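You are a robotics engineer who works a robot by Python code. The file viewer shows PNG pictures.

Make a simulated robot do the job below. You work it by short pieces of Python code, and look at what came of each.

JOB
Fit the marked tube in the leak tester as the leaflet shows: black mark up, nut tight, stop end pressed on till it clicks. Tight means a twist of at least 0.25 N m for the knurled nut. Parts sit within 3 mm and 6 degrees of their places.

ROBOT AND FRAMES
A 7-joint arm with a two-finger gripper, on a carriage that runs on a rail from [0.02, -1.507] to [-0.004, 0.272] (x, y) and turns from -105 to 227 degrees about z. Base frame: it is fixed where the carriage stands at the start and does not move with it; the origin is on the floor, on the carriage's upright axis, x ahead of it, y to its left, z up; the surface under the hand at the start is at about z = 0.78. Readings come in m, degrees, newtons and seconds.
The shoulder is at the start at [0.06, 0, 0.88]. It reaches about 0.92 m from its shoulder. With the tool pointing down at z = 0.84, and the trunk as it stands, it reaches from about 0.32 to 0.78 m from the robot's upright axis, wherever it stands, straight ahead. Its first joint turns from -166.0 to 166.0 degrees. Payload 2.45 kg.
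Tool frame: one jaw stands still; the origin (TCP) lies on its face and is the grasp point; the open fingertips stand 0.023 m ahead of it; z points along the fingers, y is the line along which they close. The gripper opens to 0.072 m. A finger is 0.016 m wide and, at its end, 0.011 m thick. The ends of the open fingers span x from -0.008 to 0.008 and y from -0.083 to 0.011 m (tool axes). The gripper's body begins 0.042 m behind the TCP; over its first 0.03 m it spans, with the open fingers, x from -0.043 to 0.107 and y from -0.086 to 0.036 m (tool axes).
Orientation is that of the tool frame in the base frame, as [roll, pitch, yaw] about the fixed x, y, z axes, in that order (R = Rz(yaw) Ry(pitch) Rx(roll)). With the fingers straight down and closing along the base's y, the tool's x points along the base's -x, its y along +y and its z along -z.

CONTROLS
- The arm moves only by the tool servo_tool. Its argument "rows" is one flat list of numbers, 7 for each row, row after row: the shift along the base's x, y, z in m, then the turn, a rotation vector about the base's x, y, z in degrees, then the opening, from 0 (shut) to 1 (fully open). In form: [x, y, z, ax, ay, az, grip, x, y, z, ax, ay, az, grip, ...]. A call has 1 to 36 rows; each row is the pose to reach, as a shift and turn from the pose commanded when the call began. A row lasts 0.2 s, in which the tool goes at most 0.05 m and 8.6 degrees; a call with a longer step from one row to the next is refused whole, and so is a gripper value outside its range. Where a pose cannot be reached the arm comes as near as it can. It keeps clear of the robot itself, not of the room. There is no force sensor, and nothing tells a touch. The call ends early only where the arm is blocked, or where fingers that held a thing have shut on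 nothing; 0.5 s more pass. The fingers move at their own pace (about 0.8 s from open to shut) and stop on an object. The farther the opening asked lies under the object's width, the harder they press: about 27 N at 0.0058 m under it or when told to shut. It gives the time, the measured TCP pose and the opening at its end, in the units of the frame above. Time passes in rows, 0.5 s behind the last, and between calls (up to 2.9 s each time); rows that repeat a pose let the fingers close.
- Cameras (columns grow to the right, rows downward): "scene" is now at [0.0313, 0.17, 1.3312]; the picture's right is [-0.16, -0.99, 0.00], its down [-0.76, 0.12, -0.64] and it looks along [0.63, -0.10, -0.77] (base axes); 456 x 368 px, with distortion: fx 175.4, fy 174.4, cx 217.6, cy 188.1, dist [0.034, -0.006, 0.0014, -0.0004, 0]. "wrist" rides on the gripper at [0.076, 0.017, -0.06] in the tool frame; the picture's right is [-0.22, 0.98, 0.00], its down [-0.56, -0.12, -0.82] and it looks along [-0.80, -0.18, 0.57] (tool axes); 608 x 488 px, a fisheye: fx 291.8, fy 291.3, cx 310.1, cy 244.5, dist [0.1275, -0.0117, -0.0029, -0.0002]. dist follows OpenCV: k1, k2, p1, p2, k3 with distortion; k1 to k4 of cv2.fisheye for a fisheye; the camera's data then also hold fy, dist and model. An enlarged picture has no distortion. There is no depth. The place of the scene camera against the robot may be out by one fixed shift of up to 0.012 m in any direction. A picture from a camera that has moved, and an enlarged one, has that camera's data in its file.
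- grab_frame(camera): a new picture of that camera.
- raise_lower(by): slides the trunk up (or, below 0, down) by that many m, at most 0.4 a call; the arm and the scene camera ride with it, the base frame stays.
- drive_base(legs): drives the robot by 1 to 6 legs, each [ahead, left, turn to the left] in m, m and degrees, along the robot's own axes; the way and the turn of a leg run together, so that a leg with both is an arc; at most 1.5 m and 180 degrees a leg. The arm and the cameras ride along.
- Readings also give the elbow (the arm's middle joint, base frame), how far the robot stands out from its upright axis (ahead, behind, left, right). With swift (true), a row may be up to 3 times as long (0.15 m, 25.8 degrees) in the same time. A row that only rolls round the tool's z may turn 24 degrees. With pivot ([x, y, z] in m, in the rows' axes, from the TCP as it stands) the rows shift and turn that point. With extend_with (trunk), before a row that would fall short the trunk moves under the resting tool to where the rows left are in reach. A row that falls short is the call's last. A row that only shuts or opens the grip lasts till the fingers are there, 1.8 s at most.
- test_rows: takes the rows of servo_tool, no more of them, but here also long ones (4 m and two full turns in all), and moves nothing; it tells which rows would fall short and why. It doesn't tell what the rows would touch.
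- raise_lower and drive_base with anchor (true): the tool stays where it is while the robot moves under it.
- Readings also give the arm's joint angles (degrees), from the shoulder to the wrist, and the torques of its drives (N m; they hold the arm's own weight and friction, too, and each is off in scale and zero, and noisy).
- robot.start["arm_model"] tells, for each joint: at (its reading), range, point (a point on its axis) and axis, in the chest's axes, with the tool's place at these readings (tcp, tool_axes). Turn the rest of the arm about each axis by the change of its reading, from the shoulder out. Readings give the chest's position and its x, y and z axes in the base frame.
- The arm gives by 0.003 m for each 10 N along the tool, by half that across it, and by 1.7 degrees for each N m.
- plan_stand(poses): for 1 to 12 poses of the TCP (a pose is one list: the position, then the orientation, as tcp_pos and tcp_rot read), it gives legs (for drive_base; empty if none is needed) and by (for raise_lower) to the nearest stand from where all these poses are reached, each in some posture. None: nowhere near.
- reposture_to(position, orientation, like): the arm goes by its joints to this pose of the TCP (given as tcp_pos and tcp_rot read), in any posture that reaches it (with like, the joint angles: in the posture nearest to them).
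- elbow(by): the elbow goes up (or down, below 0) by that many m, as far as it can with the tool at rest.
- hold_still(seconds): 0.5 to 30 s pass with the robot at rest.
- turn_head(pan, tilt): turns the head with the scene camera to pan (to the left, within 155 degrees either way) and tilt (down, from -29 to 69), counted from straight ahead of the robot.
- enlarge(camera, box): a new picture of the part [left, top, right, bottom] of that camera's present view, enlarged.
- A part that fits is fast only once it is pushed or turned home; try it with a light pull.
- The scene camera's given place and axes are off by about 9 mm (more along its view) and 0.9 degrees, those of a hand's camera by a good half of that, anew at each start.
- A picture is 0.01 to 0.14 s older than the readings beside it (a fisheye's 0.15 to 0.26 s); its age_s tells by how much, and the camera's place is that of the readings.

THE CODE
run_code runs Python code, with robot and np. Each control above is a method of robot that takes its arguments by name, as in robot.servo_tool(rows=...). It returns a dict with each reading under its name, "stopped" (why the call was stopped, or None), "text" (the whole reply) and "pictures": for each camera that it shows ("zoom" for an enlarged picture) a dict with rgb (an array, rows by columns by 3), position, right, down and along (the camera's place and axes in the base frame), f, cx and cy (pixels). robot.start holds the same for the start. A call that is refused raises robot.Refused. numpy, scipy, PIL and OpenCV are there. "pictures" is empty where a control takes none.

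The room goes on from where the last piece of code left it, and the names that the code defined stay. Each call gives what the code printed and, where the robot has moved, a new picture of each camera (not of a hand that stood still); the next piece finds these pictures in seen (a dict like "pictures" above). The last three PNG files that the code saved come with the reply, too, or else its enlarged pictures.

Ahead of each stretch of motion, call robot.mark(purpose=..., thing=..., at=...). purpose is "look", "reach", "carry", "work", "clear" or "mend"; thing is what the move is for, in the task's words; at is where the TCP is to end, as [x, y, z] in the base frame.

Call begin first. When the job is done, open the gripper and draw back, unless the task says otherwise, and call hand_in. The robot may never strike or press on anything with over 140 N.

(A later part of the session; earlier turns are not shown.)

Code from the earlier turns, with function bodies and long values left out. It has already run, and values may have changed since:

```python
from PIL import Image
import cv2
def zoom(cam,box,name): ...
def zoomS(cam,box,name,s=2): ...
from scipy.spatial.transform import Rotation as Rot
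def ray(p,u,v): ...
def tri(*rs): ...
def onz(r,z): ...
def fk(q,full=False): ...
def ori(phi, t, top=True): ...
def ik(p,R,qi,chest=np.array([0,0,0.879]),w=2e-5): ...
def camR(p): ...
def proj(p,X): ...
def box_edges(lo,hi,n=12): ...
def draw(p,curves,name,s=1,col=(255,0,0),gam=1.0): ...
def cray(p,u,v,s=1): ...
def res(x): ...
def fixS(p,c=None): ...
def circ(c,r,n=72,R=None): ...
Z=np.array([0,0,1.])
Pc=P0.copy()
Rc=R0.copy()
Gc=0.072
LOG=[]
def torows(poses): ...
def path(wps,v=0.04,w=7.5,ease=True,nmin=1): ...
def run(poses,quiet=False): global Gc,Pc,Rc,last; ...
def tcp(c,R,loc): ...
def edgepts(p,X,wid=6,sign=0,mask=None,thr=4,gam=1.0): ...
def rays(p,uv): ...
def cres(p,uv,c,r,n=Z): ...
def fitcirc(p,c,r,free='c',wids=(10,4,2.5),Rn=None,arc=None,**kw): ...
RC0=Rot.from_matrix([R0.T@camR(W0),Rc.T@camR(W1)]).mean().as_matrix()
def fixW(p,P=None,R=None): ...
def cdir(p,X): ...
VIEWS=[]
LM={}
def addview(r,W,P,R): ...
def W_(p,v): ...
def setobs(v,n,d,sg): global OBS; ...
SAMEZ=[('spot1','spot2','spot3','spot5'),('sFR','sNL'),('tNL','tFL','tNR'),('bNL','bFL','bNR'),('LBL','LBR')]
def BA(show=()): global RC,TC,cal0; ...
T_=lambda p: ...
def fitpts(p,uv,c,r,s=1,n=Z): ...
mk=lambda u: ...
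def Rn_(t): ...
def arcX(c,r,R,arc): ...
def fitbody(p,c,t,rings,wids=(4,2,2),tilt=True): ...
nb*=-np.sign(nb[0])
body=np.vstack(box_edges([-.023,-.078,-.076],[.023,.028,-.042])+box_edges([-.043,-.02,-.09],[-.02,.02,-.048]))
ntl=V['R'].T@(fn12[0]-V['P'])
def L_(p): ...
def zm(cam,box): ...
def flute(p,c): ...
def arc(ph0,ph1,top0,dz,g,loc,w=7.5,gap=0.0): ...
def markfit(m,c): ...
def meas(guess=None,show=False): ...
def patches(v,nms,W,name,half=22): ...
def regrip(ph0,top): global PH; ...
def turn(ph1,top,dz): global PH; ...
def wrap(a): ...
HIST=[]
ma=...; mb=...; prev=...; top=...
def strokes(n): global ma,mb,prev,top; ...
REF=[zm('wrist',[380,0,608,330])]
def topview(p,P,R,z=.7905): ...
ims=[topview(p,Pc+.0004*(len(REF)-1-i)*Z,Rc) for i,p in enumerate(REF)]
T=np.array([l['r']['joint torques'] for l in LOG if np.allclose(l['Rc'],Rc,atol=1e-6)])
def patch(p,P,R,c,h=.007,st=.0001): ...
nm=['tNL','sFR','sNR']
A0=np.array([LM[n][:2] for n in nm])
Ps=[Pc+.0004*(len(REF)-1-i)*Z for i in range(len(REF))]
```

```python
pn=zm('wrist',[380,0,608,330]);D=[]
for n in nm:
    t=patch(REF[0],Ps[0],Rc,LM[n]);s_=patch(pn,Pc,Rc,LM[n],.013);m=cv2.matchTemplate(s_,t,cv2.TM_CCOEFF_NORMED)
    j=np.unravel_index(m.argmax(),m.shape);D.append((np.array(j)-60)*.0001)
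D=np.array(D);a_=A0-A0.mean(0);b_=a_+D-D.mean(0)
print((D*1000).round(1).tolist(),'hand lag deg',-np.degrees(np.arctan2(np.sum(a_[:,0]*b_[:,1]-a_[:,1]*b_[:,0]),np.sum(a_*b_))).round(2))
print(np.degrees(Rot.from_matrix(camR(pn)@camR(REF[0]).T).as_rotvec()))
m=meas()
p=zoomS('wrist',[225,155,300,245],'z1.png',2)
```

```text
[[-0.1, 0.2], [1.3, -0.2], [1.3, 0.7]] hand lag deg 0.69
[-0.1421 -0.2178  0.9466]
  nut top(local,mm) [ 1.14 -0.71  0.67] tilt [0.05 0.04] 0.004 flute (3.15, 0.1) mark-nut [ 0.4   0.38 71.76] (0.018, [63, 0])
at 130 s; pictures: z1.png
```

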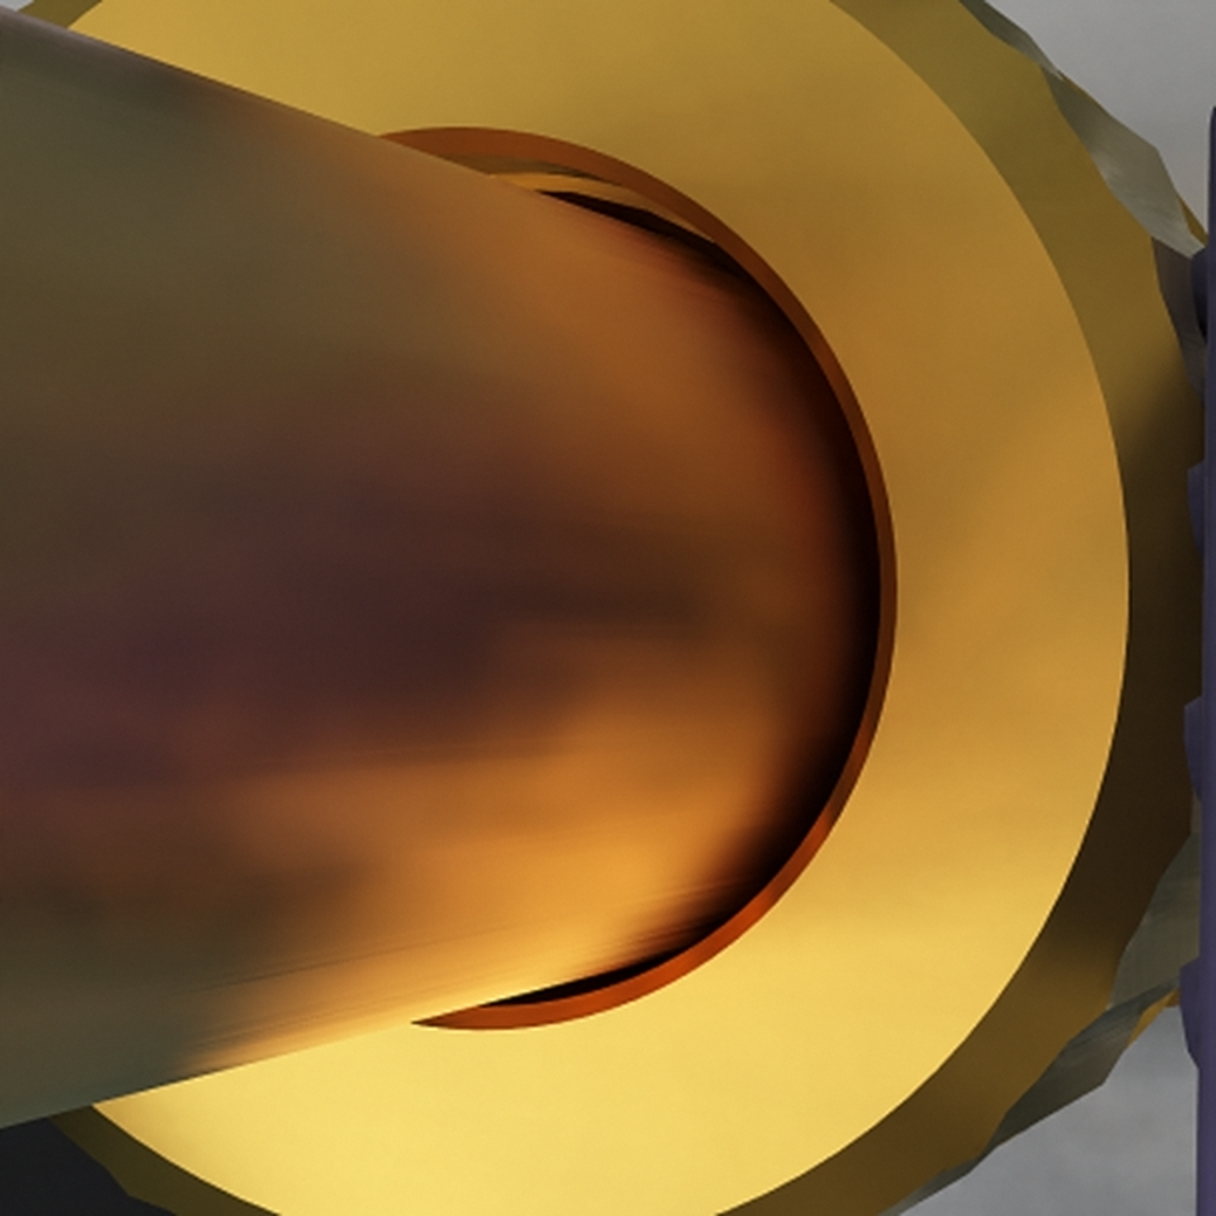

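```python
hv=lambda ph:np.array([np.cos(np.radians(ph)),np.sin(np.radians(ph)),0])
Rk=ori(30,0);lk=np.array([0,-.018,-.001])   # cap top centre in tool
gK=tcp(LM['cap'],Rk,lk);preK=tcp(LM['cap']+.04*Z,Rk,lk+[0,-.004,0])
ng=ntl+[0,-.004,0];t0=Pc+Rc@ntl
op=[(Pc+.0008*Rc[:,1],Rc,.046),(Pc+.003*Rc[:,1],Rc,.050)]
sv=(Pc,Rc,Gc);Pc,Rc,Gc=op[-1]
w1=[(tcp(t0+.012*Z+.004*hv(45),ori(45,47),ng),ori(45,47),.05),(tcp(t0+.024*Z+.02*hv(62),ori(62,47),ng),ori(62,47),.05),(tcp(t0+.03*Z+.055*hv(68),ori(66,43),ng),ori(66,43),.05,.025),
    ([.447,.15,.895],ori(50,16),.05),(preK,Rk,.048,.032)]
psK=path(w1,v=.038,w=8);Pc,Rc,Gc=sv
hand=np.vstack([body]+box_edges([-.008,0,-.042],[.008,.014,.023])+box_edges([-.008,-.064,-.042],[.008,-.05,.023])+box_edges([.066,.002,-.088],[.107,.036,-.054]))
q=np.array(last['joint angles'])
for p,R,g_ in psK:
    H=hand@R.T+p;rr=np.hypot(H[:,0]-.435,H[:,1]+.1213);q,e=ik(p,R,q);pts=fk(q,True)[2]+[0,0,.879]
    print(p,'tube',np.hypot(np.maximum(rr-.011,0),np.maximum(H[:,2]-.974,0)).min().round(4),'nut',np.hypot(np.maximum(rr-.021,0),np.maximum(H[:,2]-.868,0)).min().round(4),'board',((H-LM['LBR'])@nb).min().round(3),((pts[5]-LM['LBR'])@nb).round(3))
print(robot.test_rows(rows=torows(op+psK))['text'])
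```

```text
[ 0.4326 -0.0961  0.8715] tube 0.0123 nut 0.0023 board 0.052 0.087
[ 0.4304 -0.0958  0.8746] tube 0.0128 nut 0.0028 board 0.054 0.097
[ 0.4282 -0.0949  0.8795] tube 0.0133 nut 0.0033 board 0.057 0.111
[ 0.4278 -0.0932  0.8847] tube 0.0128 nut 0.0029 board 0.06 0.125
[ 0.4278 -0.0885  0.8903] tube 0.013 nut 0.0057 board 0.064 0.141
[ 0.4298 -0.0769  0.8965] tube 0.018 nut 0.0162 board 0.067 0.157
[ 0.4371 -0.0546  0.9005] tube 0.036 nut 0.0336 board 0.066 0.163
[ 0.4404 -0.0195  0.9004] tube 0.0609 nut 0.0558 board 0.067 0.169
[0.4425 0.0168 0.8997] tube 0.0855 nut 0.0851 board 0.07 0.174
[0.4439 0.0532 0.8988] tube 0.1143 nut 0.1157 board 0.072 0.18
[0.4451 0.0896 0.8976] tube 0.1452 nut 0.1483 board 0.075 0.185
[0.4462 0.126  0.8962] tube 0.1775 nut 0.182 board 0.077 0.192
[0.4474 0.1603 0.8943] tube 0.21 nut 0.2141 board 0.078 0.197
[0.4485 0.1908 0.891 ] tube 0.2419 nut 0.2422 board 0.078 0.2
[0.4495 0.221  0.8857] tube 0.27 nut 0.2677 board 0.077 0.203
[0.4505 0.2508 0.8786] tube 0.2952 nut 0.2907 board 0.076 0.204
[0.4514 0.2803 0.8701] tube 0.3204 nut 0.3139 board 0.074 0.206
[0.4522 0.3093 0.8602] tube 0.3457 nut 0.3376 board 0.071 0.206
[0.4526 0.3284 0.853 ] tube 0.3625 nut 0.3536 board 0.07 0.207
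[0.4528 0.3379 0.8492] tube 0.371 nut 0.3617 board 0.069 0.207
every row is in reach
at 130 s; pictures: scene, wrist
```

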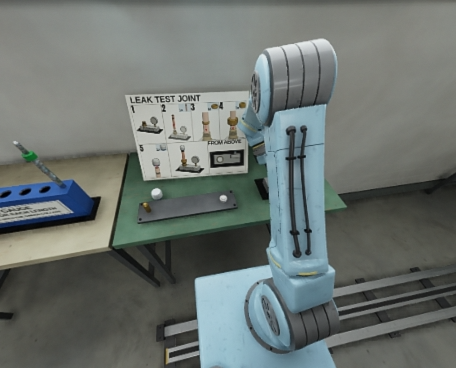

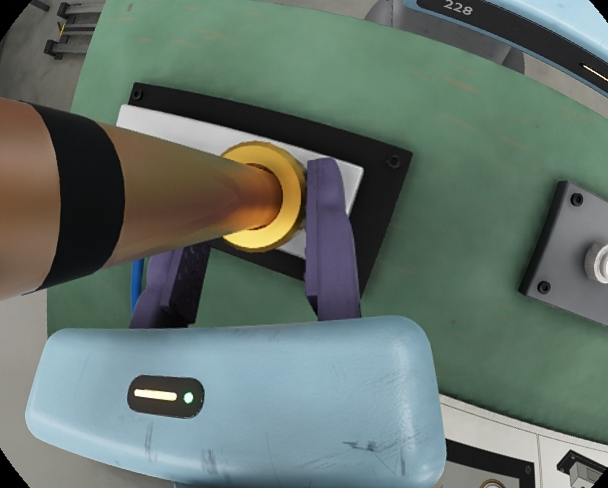

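```python
robot.mark(purpose='clear',thing='knurled nut',at=op[-1][0].tolist())
r=run(op)
robot.mark(purpose='reach',thing='stop end',at=gK.tolist())
r=run(psK)
```

```text
t 130.9 cmd [ 0.4338 -0.0961  0.8699] err mm [ 0.6 -0.3  1.5] deg [-0.11  0.06  0.07] grip 0.0496
  q [-6.1, 32.3, -14.3, 105.3, -48.6, 101.0, -57.9] tau [-0.21, -19.49, -1.27, -6.45, -0.46, 0.36, 0.22] chest [0.0004, 0.0001, 0.8801]
t 135.3 cmd [0.4528 0.3379 0.8492] err mm [0.3 1.1 0.9] deg [-0.09 -0.05  0.1 ] grip 0.0496
  q [-37.7, 31.4, 4.5, 97.9, -19.1, 59.5, -2.5] tau [0.32, -20.94, 0.5, -7.54, 0.01, -0.09, 0.07] chest [0.0003, 0.0001, 0.8801]
at 135 s; pictures: scene, wrist
```

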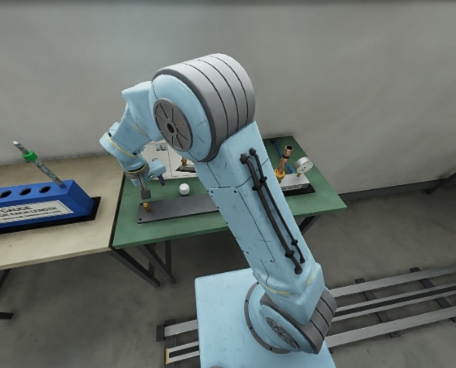

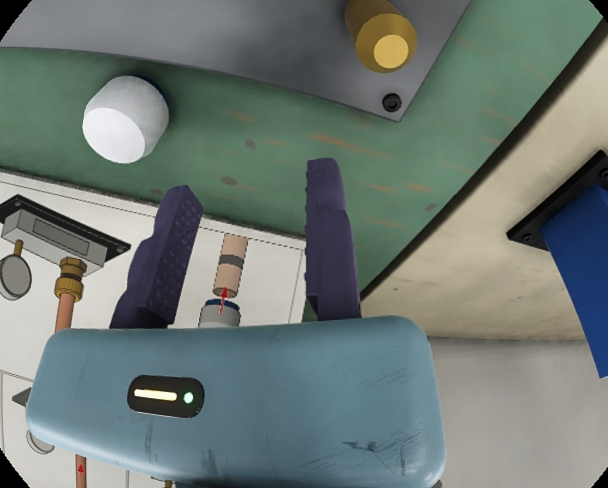

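```python
v20=addview(last,seen['wrist'],Pc,Rc)
w20=zoomS('wrist',[205,80,335,210],'z1.png',2)
s20=zoomS('scene',[125,155,185,215],'z2.png',2)
a=W_(w20,v20);V=VIEWS[v20]
draw(a,[circ(LM['cap'],.0151)],'z1.png',2,gam=.8)
```

```text
view 15 read [0.3 1.1 0.9] [-0.09 -0.05  0.1 ] cam [-0.3 -0.4  0.4] [-0.05 -0.04  0.27] fk [0.1 1.3 0.8] [-0.12 -0.01  0.08]
at 135 s; pictures: z2.png, z1.png
```

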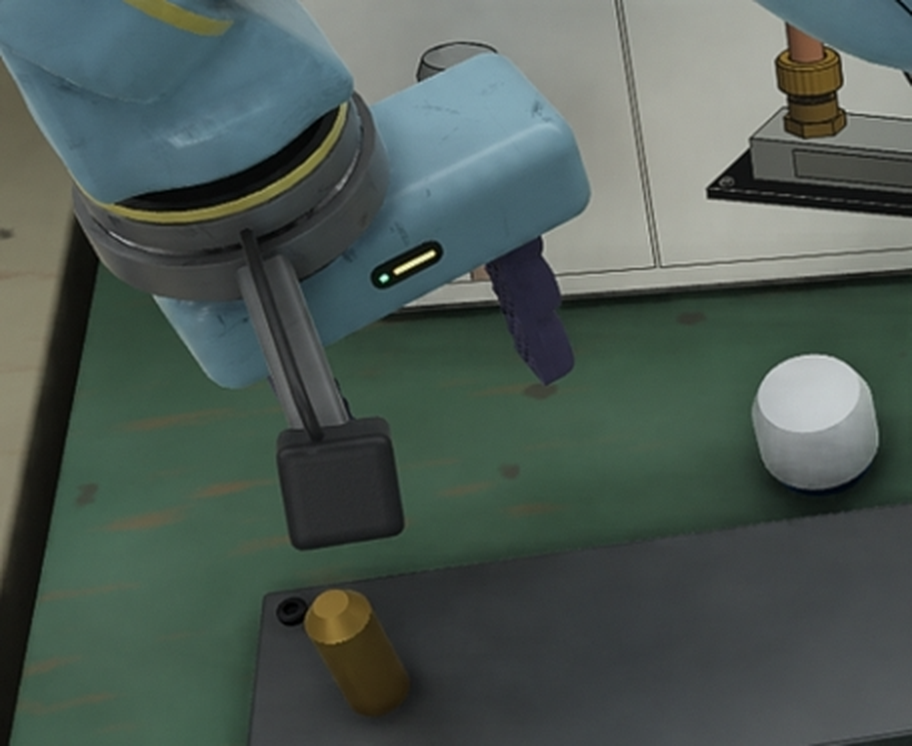

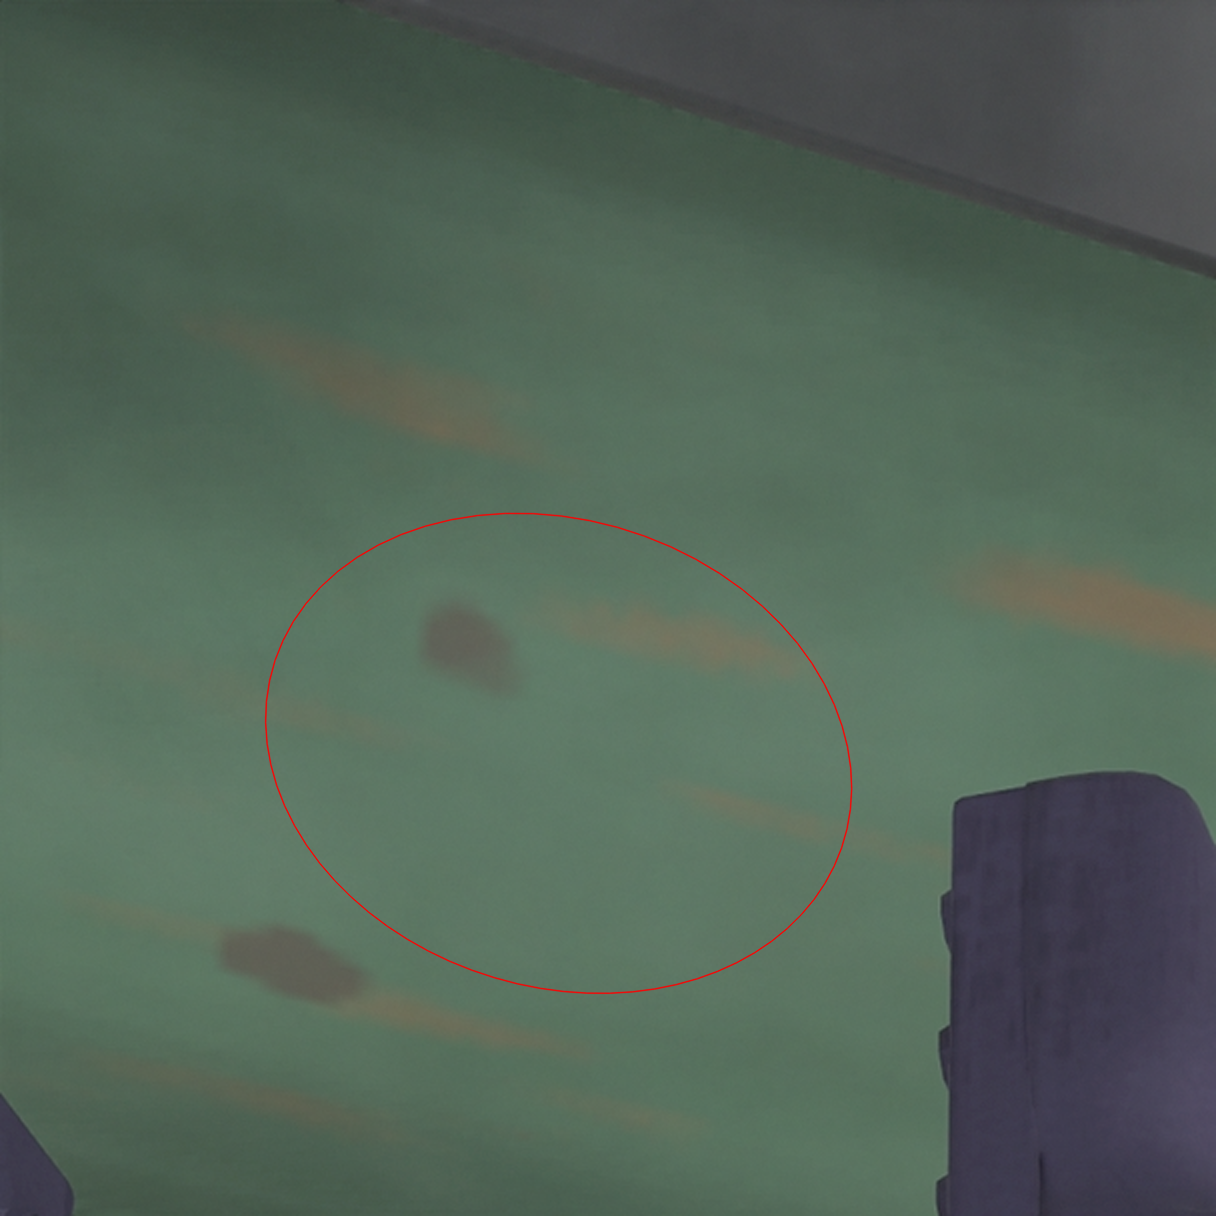

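```python
w21=zoomS('wrist',[70,62,185,177],'z1.png',2)
s21=zm('scene',[165,170,205,205]);a=W_(w21,v20);c=fixS(s21)
c0=onz(ray(fixS(s20),811/2,395/2),LM['cap'][2]);print(c0)
fs=fitcirc(c,c0,.0151,free='r',sign=-1,wids=(5,2));fw=fitcirc(a,c0,.0151,free='r',sign=-1,wids=(14,6,3,2),thr=2);print(fs,fw)
print(tri((a['position'],camR(a)@cdir(a,fw[0])),(c['position'],camR(c)@cdir(c,fs[0]))))
k=fw[0]
draw(a,[circ(k,fw[1]),circ(k-.007*Z,.018),circ(k-.025*Z,.018),circ(k-.0315*Z,.015)],'z1.png',2,gam=.8)
pp=patches(v20,['peg','sFL','spot1'],seen['wrist'],'z2.png',30)
s22=zoomS('scene',[262,135,322,200],'z3.png',2)
```

```text
[0.4698 0.2178 0.8102]
(array([0.4711, 0.2186, 0.8102]), np.float64(0.015072605208575401), 0.035, 177) (array([0.471 , 0.2162, 0.8102]), np.float64(0.01542920258621273), 0.079, 30)
(array([0.4691, 0.2184, 0.8125]), [0.0001, 0.0001])
peg [143.3452 165.0631]
sFL [148.7081 163.6836]
spot1 [159.6674 156.2577]
at 135 s; pictures: z1.png, z2.png, z3.png
```

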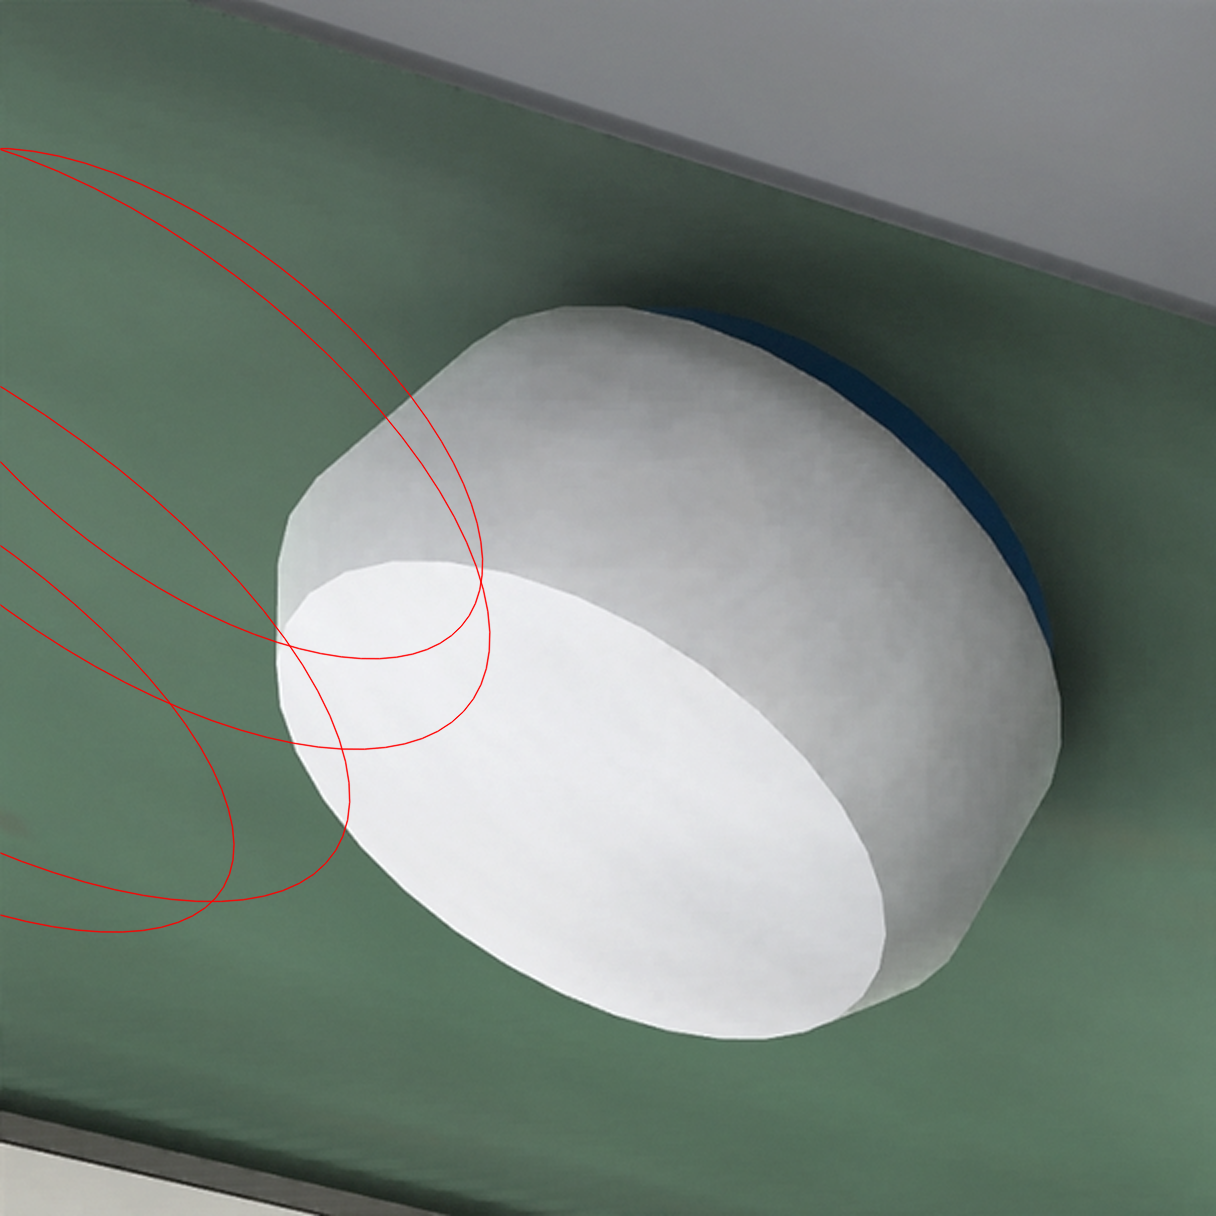

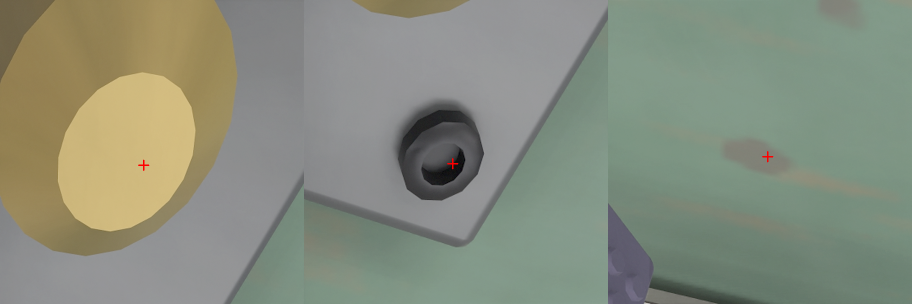

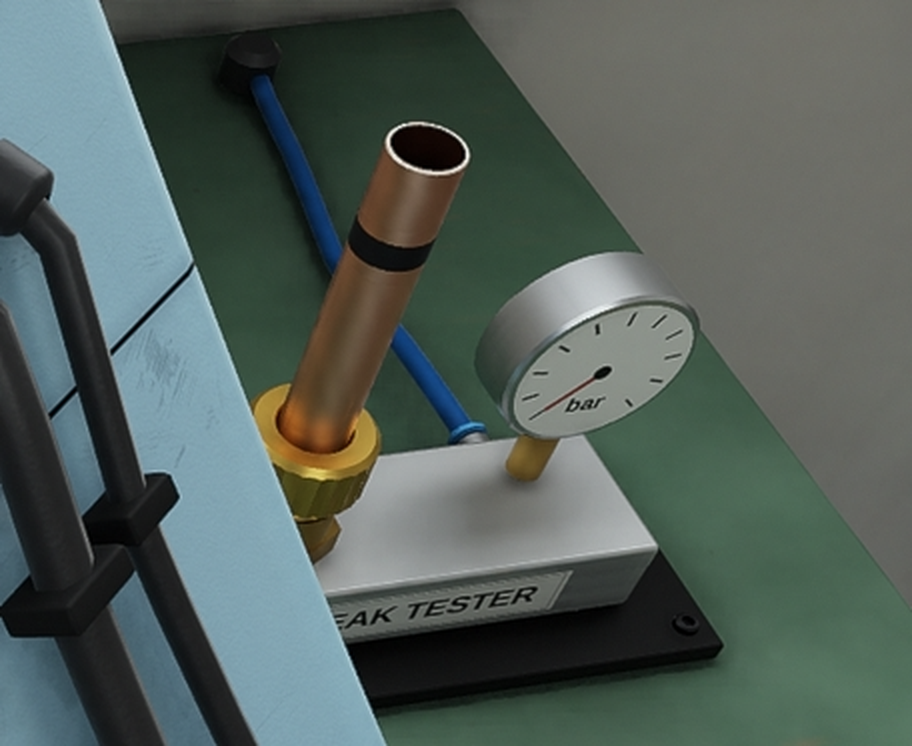

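```python
print('old wrist',fitpts(a,[(281,690),(420,561),(885,930),(750,1039),(700,661),(450,925)],k+[0,.03,0],.0151,2))
r1=robot.grab_frame(camera='wrist');r2=robot.grab_frame(camera='scene');print(r1['text'],r1['pictures']['wrist']['age_s'],r2['pictures']['scene']['age_s'])
Image.fromarray(r1['pictures']['wrist']['rgb']).save('z1.png')
s21=zoomS('scene',[150,160,220,215],'z2.png',2)
print(fitcirc(fixS(s21),fs[0],.0151,free='r',sign=-1,wids=(5,2)))
```

```text
old wrist [0.4686 0.2516 0.8098]
taken 0.166 0.026
(array([0.4713, 0.2187, 0.8102]), np.float64(0.015095906868631678), 0.04, 176)
at 135 s; pictures: z1.png, z2.png
```

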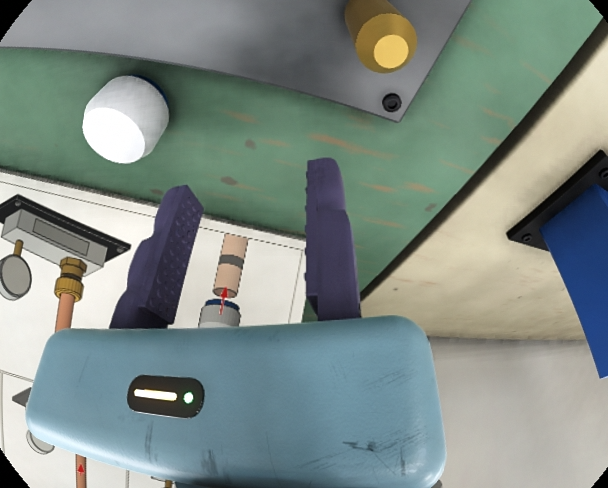

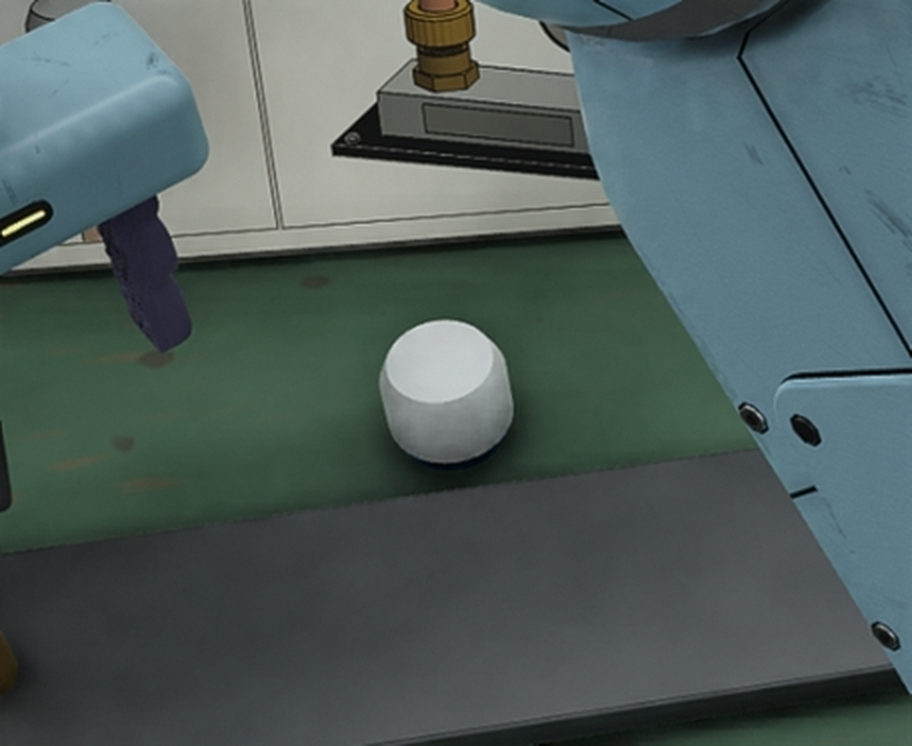

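```python
robot.mark(purpose='look',thing='stop end',at=Pc.tolist())
last=robot.hold_still(seconds=1.0);print(last['text'][:200])
```

```text
time: 136.3
tcp_pos: [0.4531, 0.3391, 0.85]
tcp_rot: [-179.9, -0.1, -149.9]
grip_width: 0.0496
joint angles: [-37.6, 31.4, 4.5, 97.9, -19.1, 59.5, -2.6]
joint torques: [-0.1, -20.7, 0.63, -7.91, -0.1,
at 136 s; pictures: scene, wrist
```

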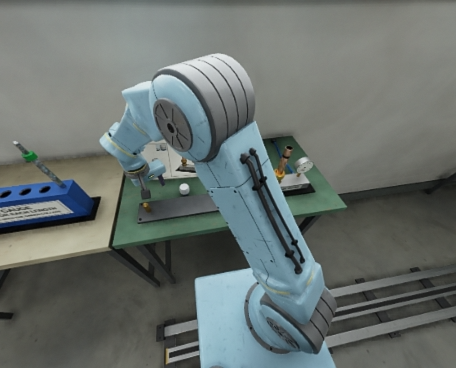

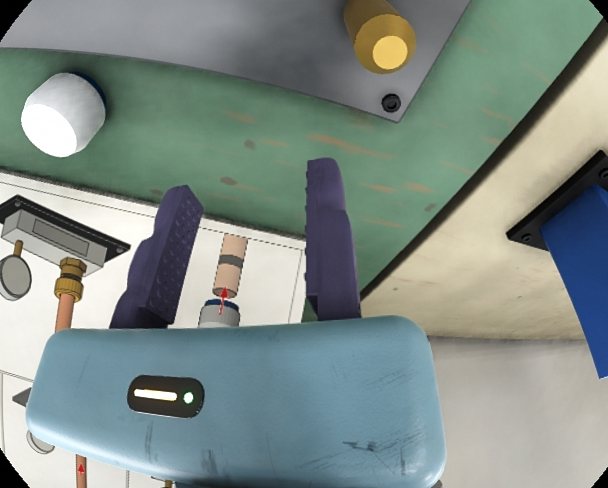

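```python
v21=addview(last,seen['wrist'],Pc,Rc)
w21=zm('wrist',[10,60,120,170]);s21=zm('scene',[165,170,205,205]);a=W_(w21,v21);c=fixS(s21)
fs=fitcirc(c,fs[0],.0151,free='r',sign=-1,wids=(5,2));fw=fitcirc(a,fs[0],.0151,free='r',sign=-1,wids=(14,6,3,2),thr=2);print(fs,fw)
LM['cap2']=fs[0].copy();setobs(-1,'cap2',cdir(c,fs[0]),.0006);setobs(v21,'cap2',cdir(a,fw[0]),.001);SAMEZ.append(('cap','cap2'))
pp=patches(v21,['peg','sFL','spot1'],seen['wrist'],'z2.png',30)
b=W_(pp['peg'],v21);f=fitcirc(b,LM['peg'],.0045,free='r',sign=-1,wids=(40,10,3));print(f);setobs(v21,'peg',cdir(b,f[0]),.001)
k=fw[0]
draw(a,[circ(k,fw[1]),circ(k-.007*Z,.018),circ(k-.025*Z,.018),circ(k-.0315*Z,.015)],'z1.png',2,gam=.8)
BA(('cap2','peg'))
```

```text
view 16 read [0.3 1.2 0.8] [-0.14  0.04  0.1 ] cam [-0.2 -0.3  0.2] [-0.04 -0.02  0.3 ] fk [0.8 0.7 0.8] [-0.12 -0.01  0.08]
(array([0.471 , 0.2187, 0.8102]), np.float64(0.015068296924646422), 0.035, 177) (array([0.4711, 0.217 , 0.8102]), np.float64(0.015015932166575605), 0.024, 178)
peg [146.9076 164.396 ]
sFL [148.3635 163.9718]
spot1 [159.1691 156.6469]
(array([0.399 , 0.3427, 0.8342]), np.float64(0.004528650269099716), 0.013, 180)
cost 31.4 TC [ 0.0745  0.0164 -0.0641] [0.0004 0.0002 0.0004] rc [ 0.27  0.21 -0.28] [0.09 0.07 0.07] scene [ 0.0146  0.0008 -0.0175] [-0.84  0.9   0.05] [0.0003 0.0006] {'tubeo': np.float64(0.011), 'tubei': np.float64(0.00999), 'socki': np.float64(0.01213)}
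big []
 v 0 [-0.   0.3  0.5] [-0.02  0.06  0.07]
 v 1 [-0.   0.5 -0.8] [ 0.15  0.14 -0.1 ]
 v 2 [-0.2 -0.2  0.5] [ 0.09  0.12 -0.13]
 v 3 [ 0.4 -1.1 -0.4] [ 0.15  0.2  -0.08]
 v 4 [ 0.3 -0.3  0.9] [ 0.15  0.15 -0.1 ]
 v 5 [-0.2 -1.   0.9] [ 0.07 -0.18  0.06]
 v 6 [ 0.5 -0.3  1.2] [ 0.03 -0.16  0.  ]
 v 7 [-0.1 -0.7  1.2] [ 0.01 -0.05  0.04]
 v 8 [-0.1  0.3  0.5] [-0.01 -0.09 -0.02]
 v 9 [ 0.2 -0.9  0.3] [ 0.   -0.07 -0.05]
 v 10 [ 0.4 -1.4  0.3] [-0.04  0.14 -0.07]
 v 11 [ 0.2 -1.  -0.7] [0.03 0.01 0.2 ]
 v 12 [0.7 0.5 0.2] [-0.01  0.01  0.19]
 v 13 [-0.6 -0.5  0.5] [-0.02  0.09  0.22]
 v 14 [ 0.1 -0.4  0.6] [ 0.09 -0.07  0.1 ]
 v 15 [-0.   0.2  0.4] [-0.06 -0.03  0.11]
 v 16 [-0.1  1.2  0.4] [-0.06  0.01  0.1 ]
cap2 [0.4704 0.2182 0.8107]
peg [0.3987 0.3436 0.8345]
at 136 s; pictures: z2.png, z1.png
```

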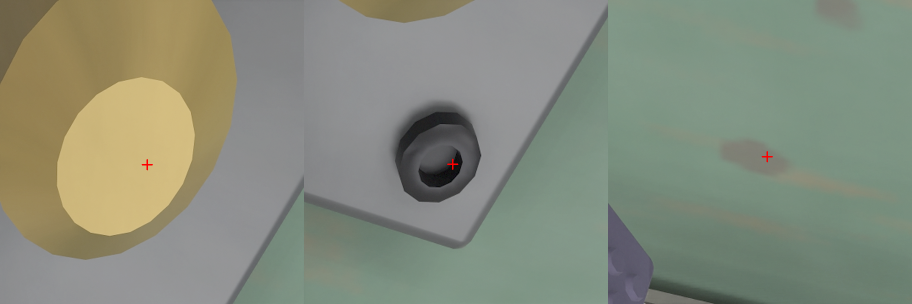

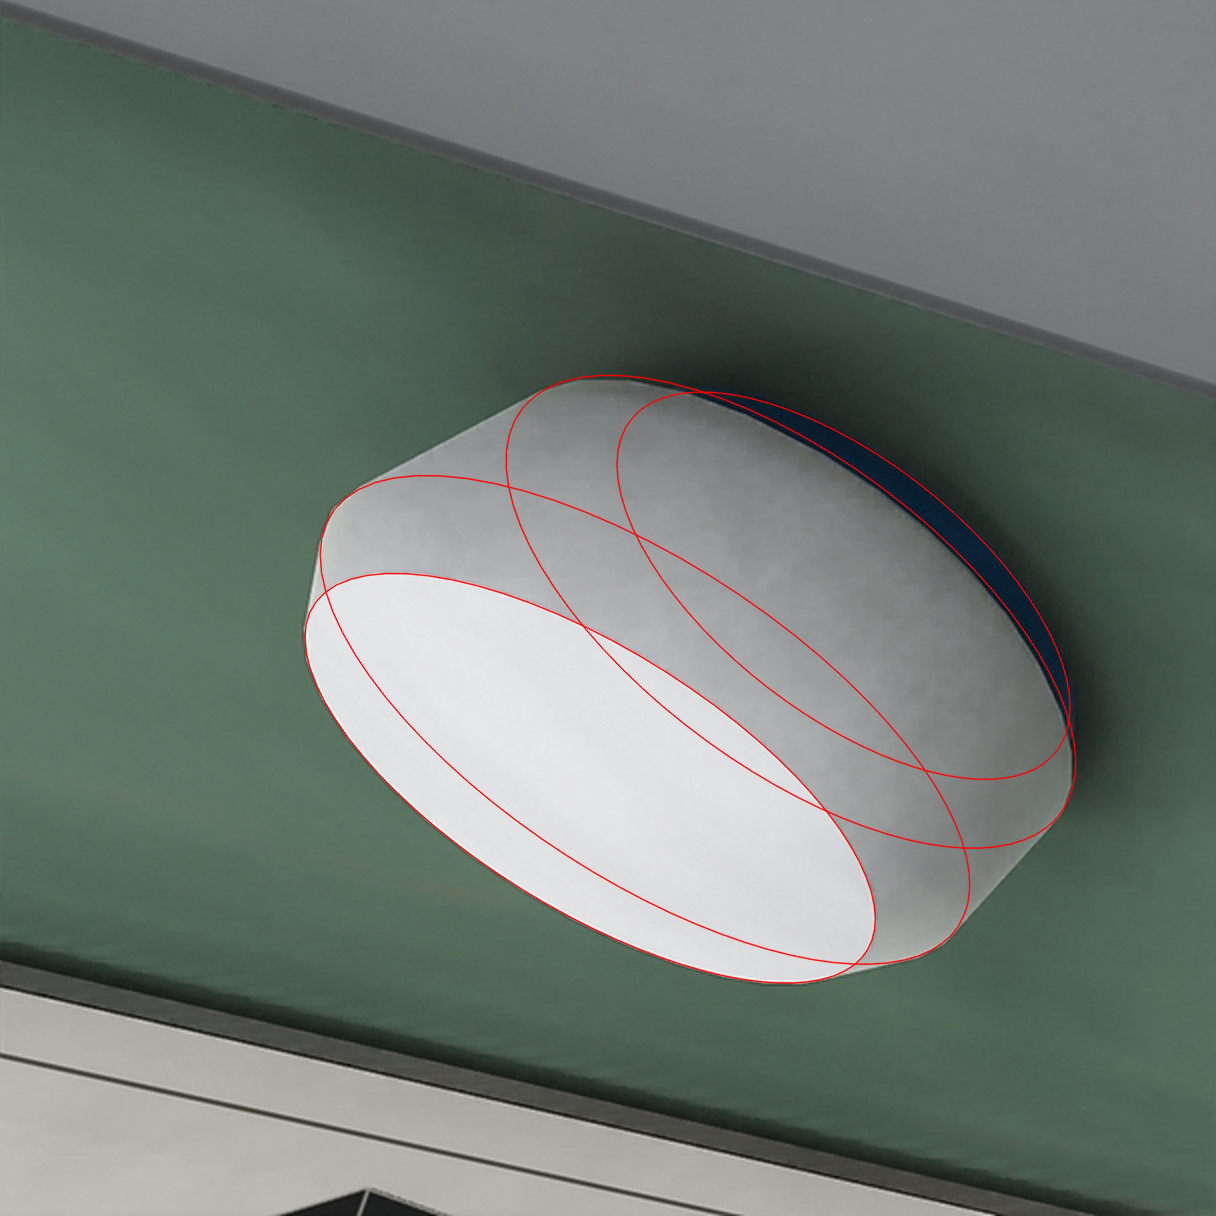

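```python
Rk=ori(38,0);gK=tcp(LM['cap2'],Rk,lk);preK=tcp(LM['cap2']+.031*Z,Rk,lk+[0,-.005,0])
robot.mark(purpose='reach',thing='stop end',at=gK.tolist())
r=run(path([(preK,Rk,.0496)],v=.032))
```

```text
t 137.8 cmd [0.4563 0.2363 0.8407] err mm [ 0.5 -0.1  1.3] deg [ 0.14 -0.02 -0.2 ] grip 0.0496
  q [-26.0, 25.4, 6.2, 110.7, -17.2, 51.3, -17.0] tau [-0.37, -18.28, 0.32, -7.49, -0.19, 0.01, 0.12] chest [0.0004, 0.0001, 0.8801]
at 138 s; pictures: scene, wrist
```

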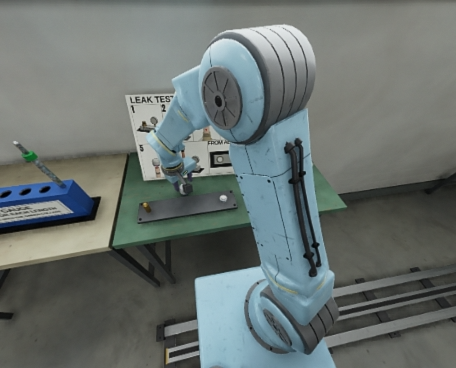

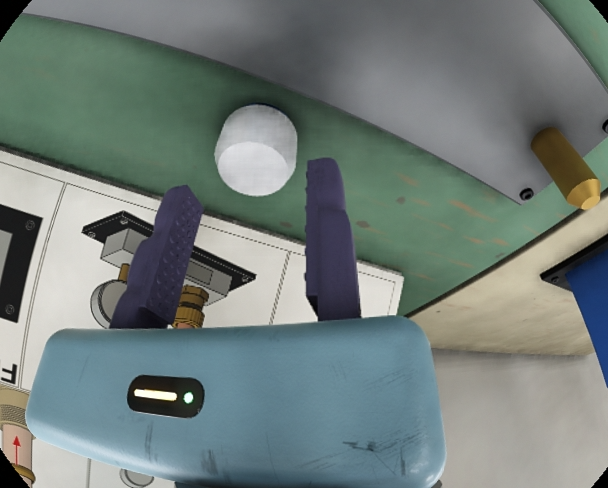

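```python
v22=addview(last,seen['wrist'],Pc,Rc);V=VIEWS[v22]
w22=zm('wrist',[195,90,320,215]);a=W_(w22,v22)
fk_=fitcirc(a,LM['cap2'],.01505,free='r',sign=-1,wids=(20,8,3,2),thr=2);print(fk_,fk_[0]-LM['cap2'])
assert np.linalg.norm(fk_[0]-LM['cap2'])<.002 and fk_[3]>140
ck=(fk_[0]+LM['cap2'])/2
gK=tcp(ck,Rk,lk)-[.0002,.0002,.0006];yk=Rk[:,1]
robot.mark(purpose='reach',thing='stop end',at=gK.tolist())
r=run(path([(gK+.003*yk+.005*Z,Rk,.045),(gK,Rk,.042,.006)],v=.013)+[(gK,Rk,0.0)])
if .032<r['grip_width']<.038:
    R2=ori(70,0);TT=np.array([.435,-.1213,.9735]);h=tcp(TT+.043*Z,R2,lk)
    robot.mark(purpose='carry',thing='stop end',at=h.tolist())
    r=run(path([(gK+.035*Z,Rk,0,.025),(h+[.003,.075,.006],ori(64,0),0),(h,R2,0,.026)],v=.038))
```

```text
view 17 read [ 0.5 -0.1  1.3] [ 0.14 -0.02 -0.2 ] cam [ 0.4 -0.3  1.2] [-0.01 -0.02 -0.13] fk [ 0.  -0.1  1.9] [ 0.11 -0.01 -0.25]
(array([0.4709, 0.2165, 0.8107]), np.float64(0.014921171580559679), 0.019, 176) [ 0.0005 -0.0017  0.    ]
t 139.6 cmd [0.4594 0.2313 0.8091] err mm [-0.4  0.9  2.3] deg [0.08 0.06 0.2 ] grip 0.0343
  q [-25.6, 28.6, 6.0, 112.3, -16.4, 45.8, -15.8] tau [-0.1, -18.93, 0.6, -7.09, -0.14, 0.04, 0.03] chest [0.0004, 0.0001, 0.8801]
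t 143.2 cmd [ 0.4181 -0.1151  1.0155] err mm [ 1.5 -2.2  1.5] deg [ 0.25 -0.2   0.2 ] grip 0.0343
  q [10.0, 3.4, -8.5, 108.4, -22.3, 80.7, -111.9] tau [-0.28, -11.5, 0.23, -9.17, -0.06, -0.12, 0.11] chest [0.0004, 0.0001, 0.8801]
at 143 s; pictures: scene, wrist, 219_zoom.png
```

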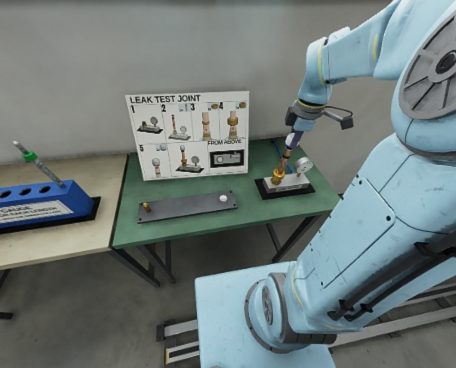

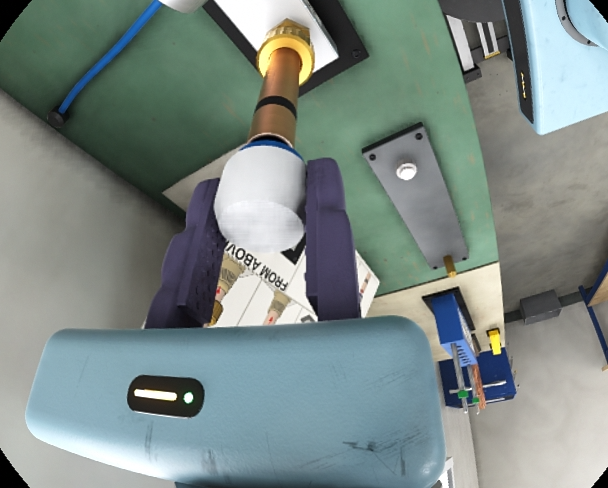

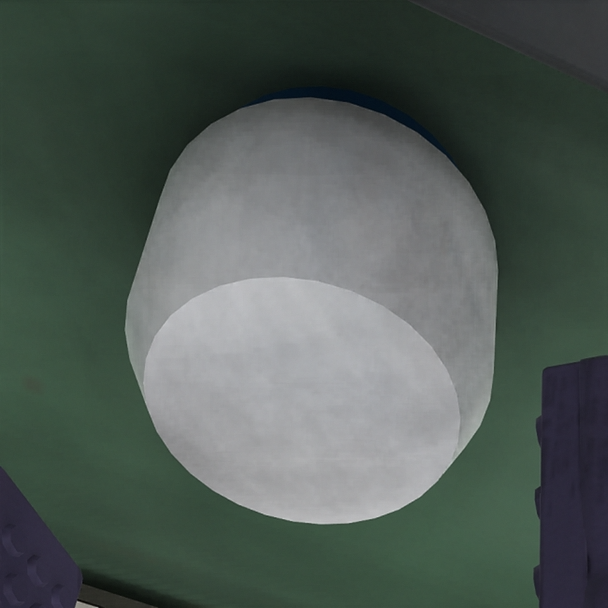

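```python
v23=addview(last,seen['wrist'],Pc,Rc);V=VIEWS[v23]
w23=zm('wrist',[190,85,330,260]);s23=zm('scene',[268,122,316,168]);a=W_(w23,v23);c=fixS(s23)
ct=V['P']+V['R']@lk
cv=[circ(ct,.015),circ(ct-.0315*Z,.015),circ(TT,.01),circ(TT-.0245*Z,.0111),circ(TT-.0335*Z,.0111)]
draw(a,cv,'z1.png',2);draw(c,cv,'z2.png',3)
```

```text
view 18 read [ 1.5 -2.2  1.5] [ 0.25 -0.2   0.2 ] cam [ 0.8 -2.6 -0.1] [ 0.1  -0.01  0.26] fk [ 1.2 -1.3  1.4] [ 0.15 -0.1   0.12]
at 143 s; pictures: z1.png, z2.png
```

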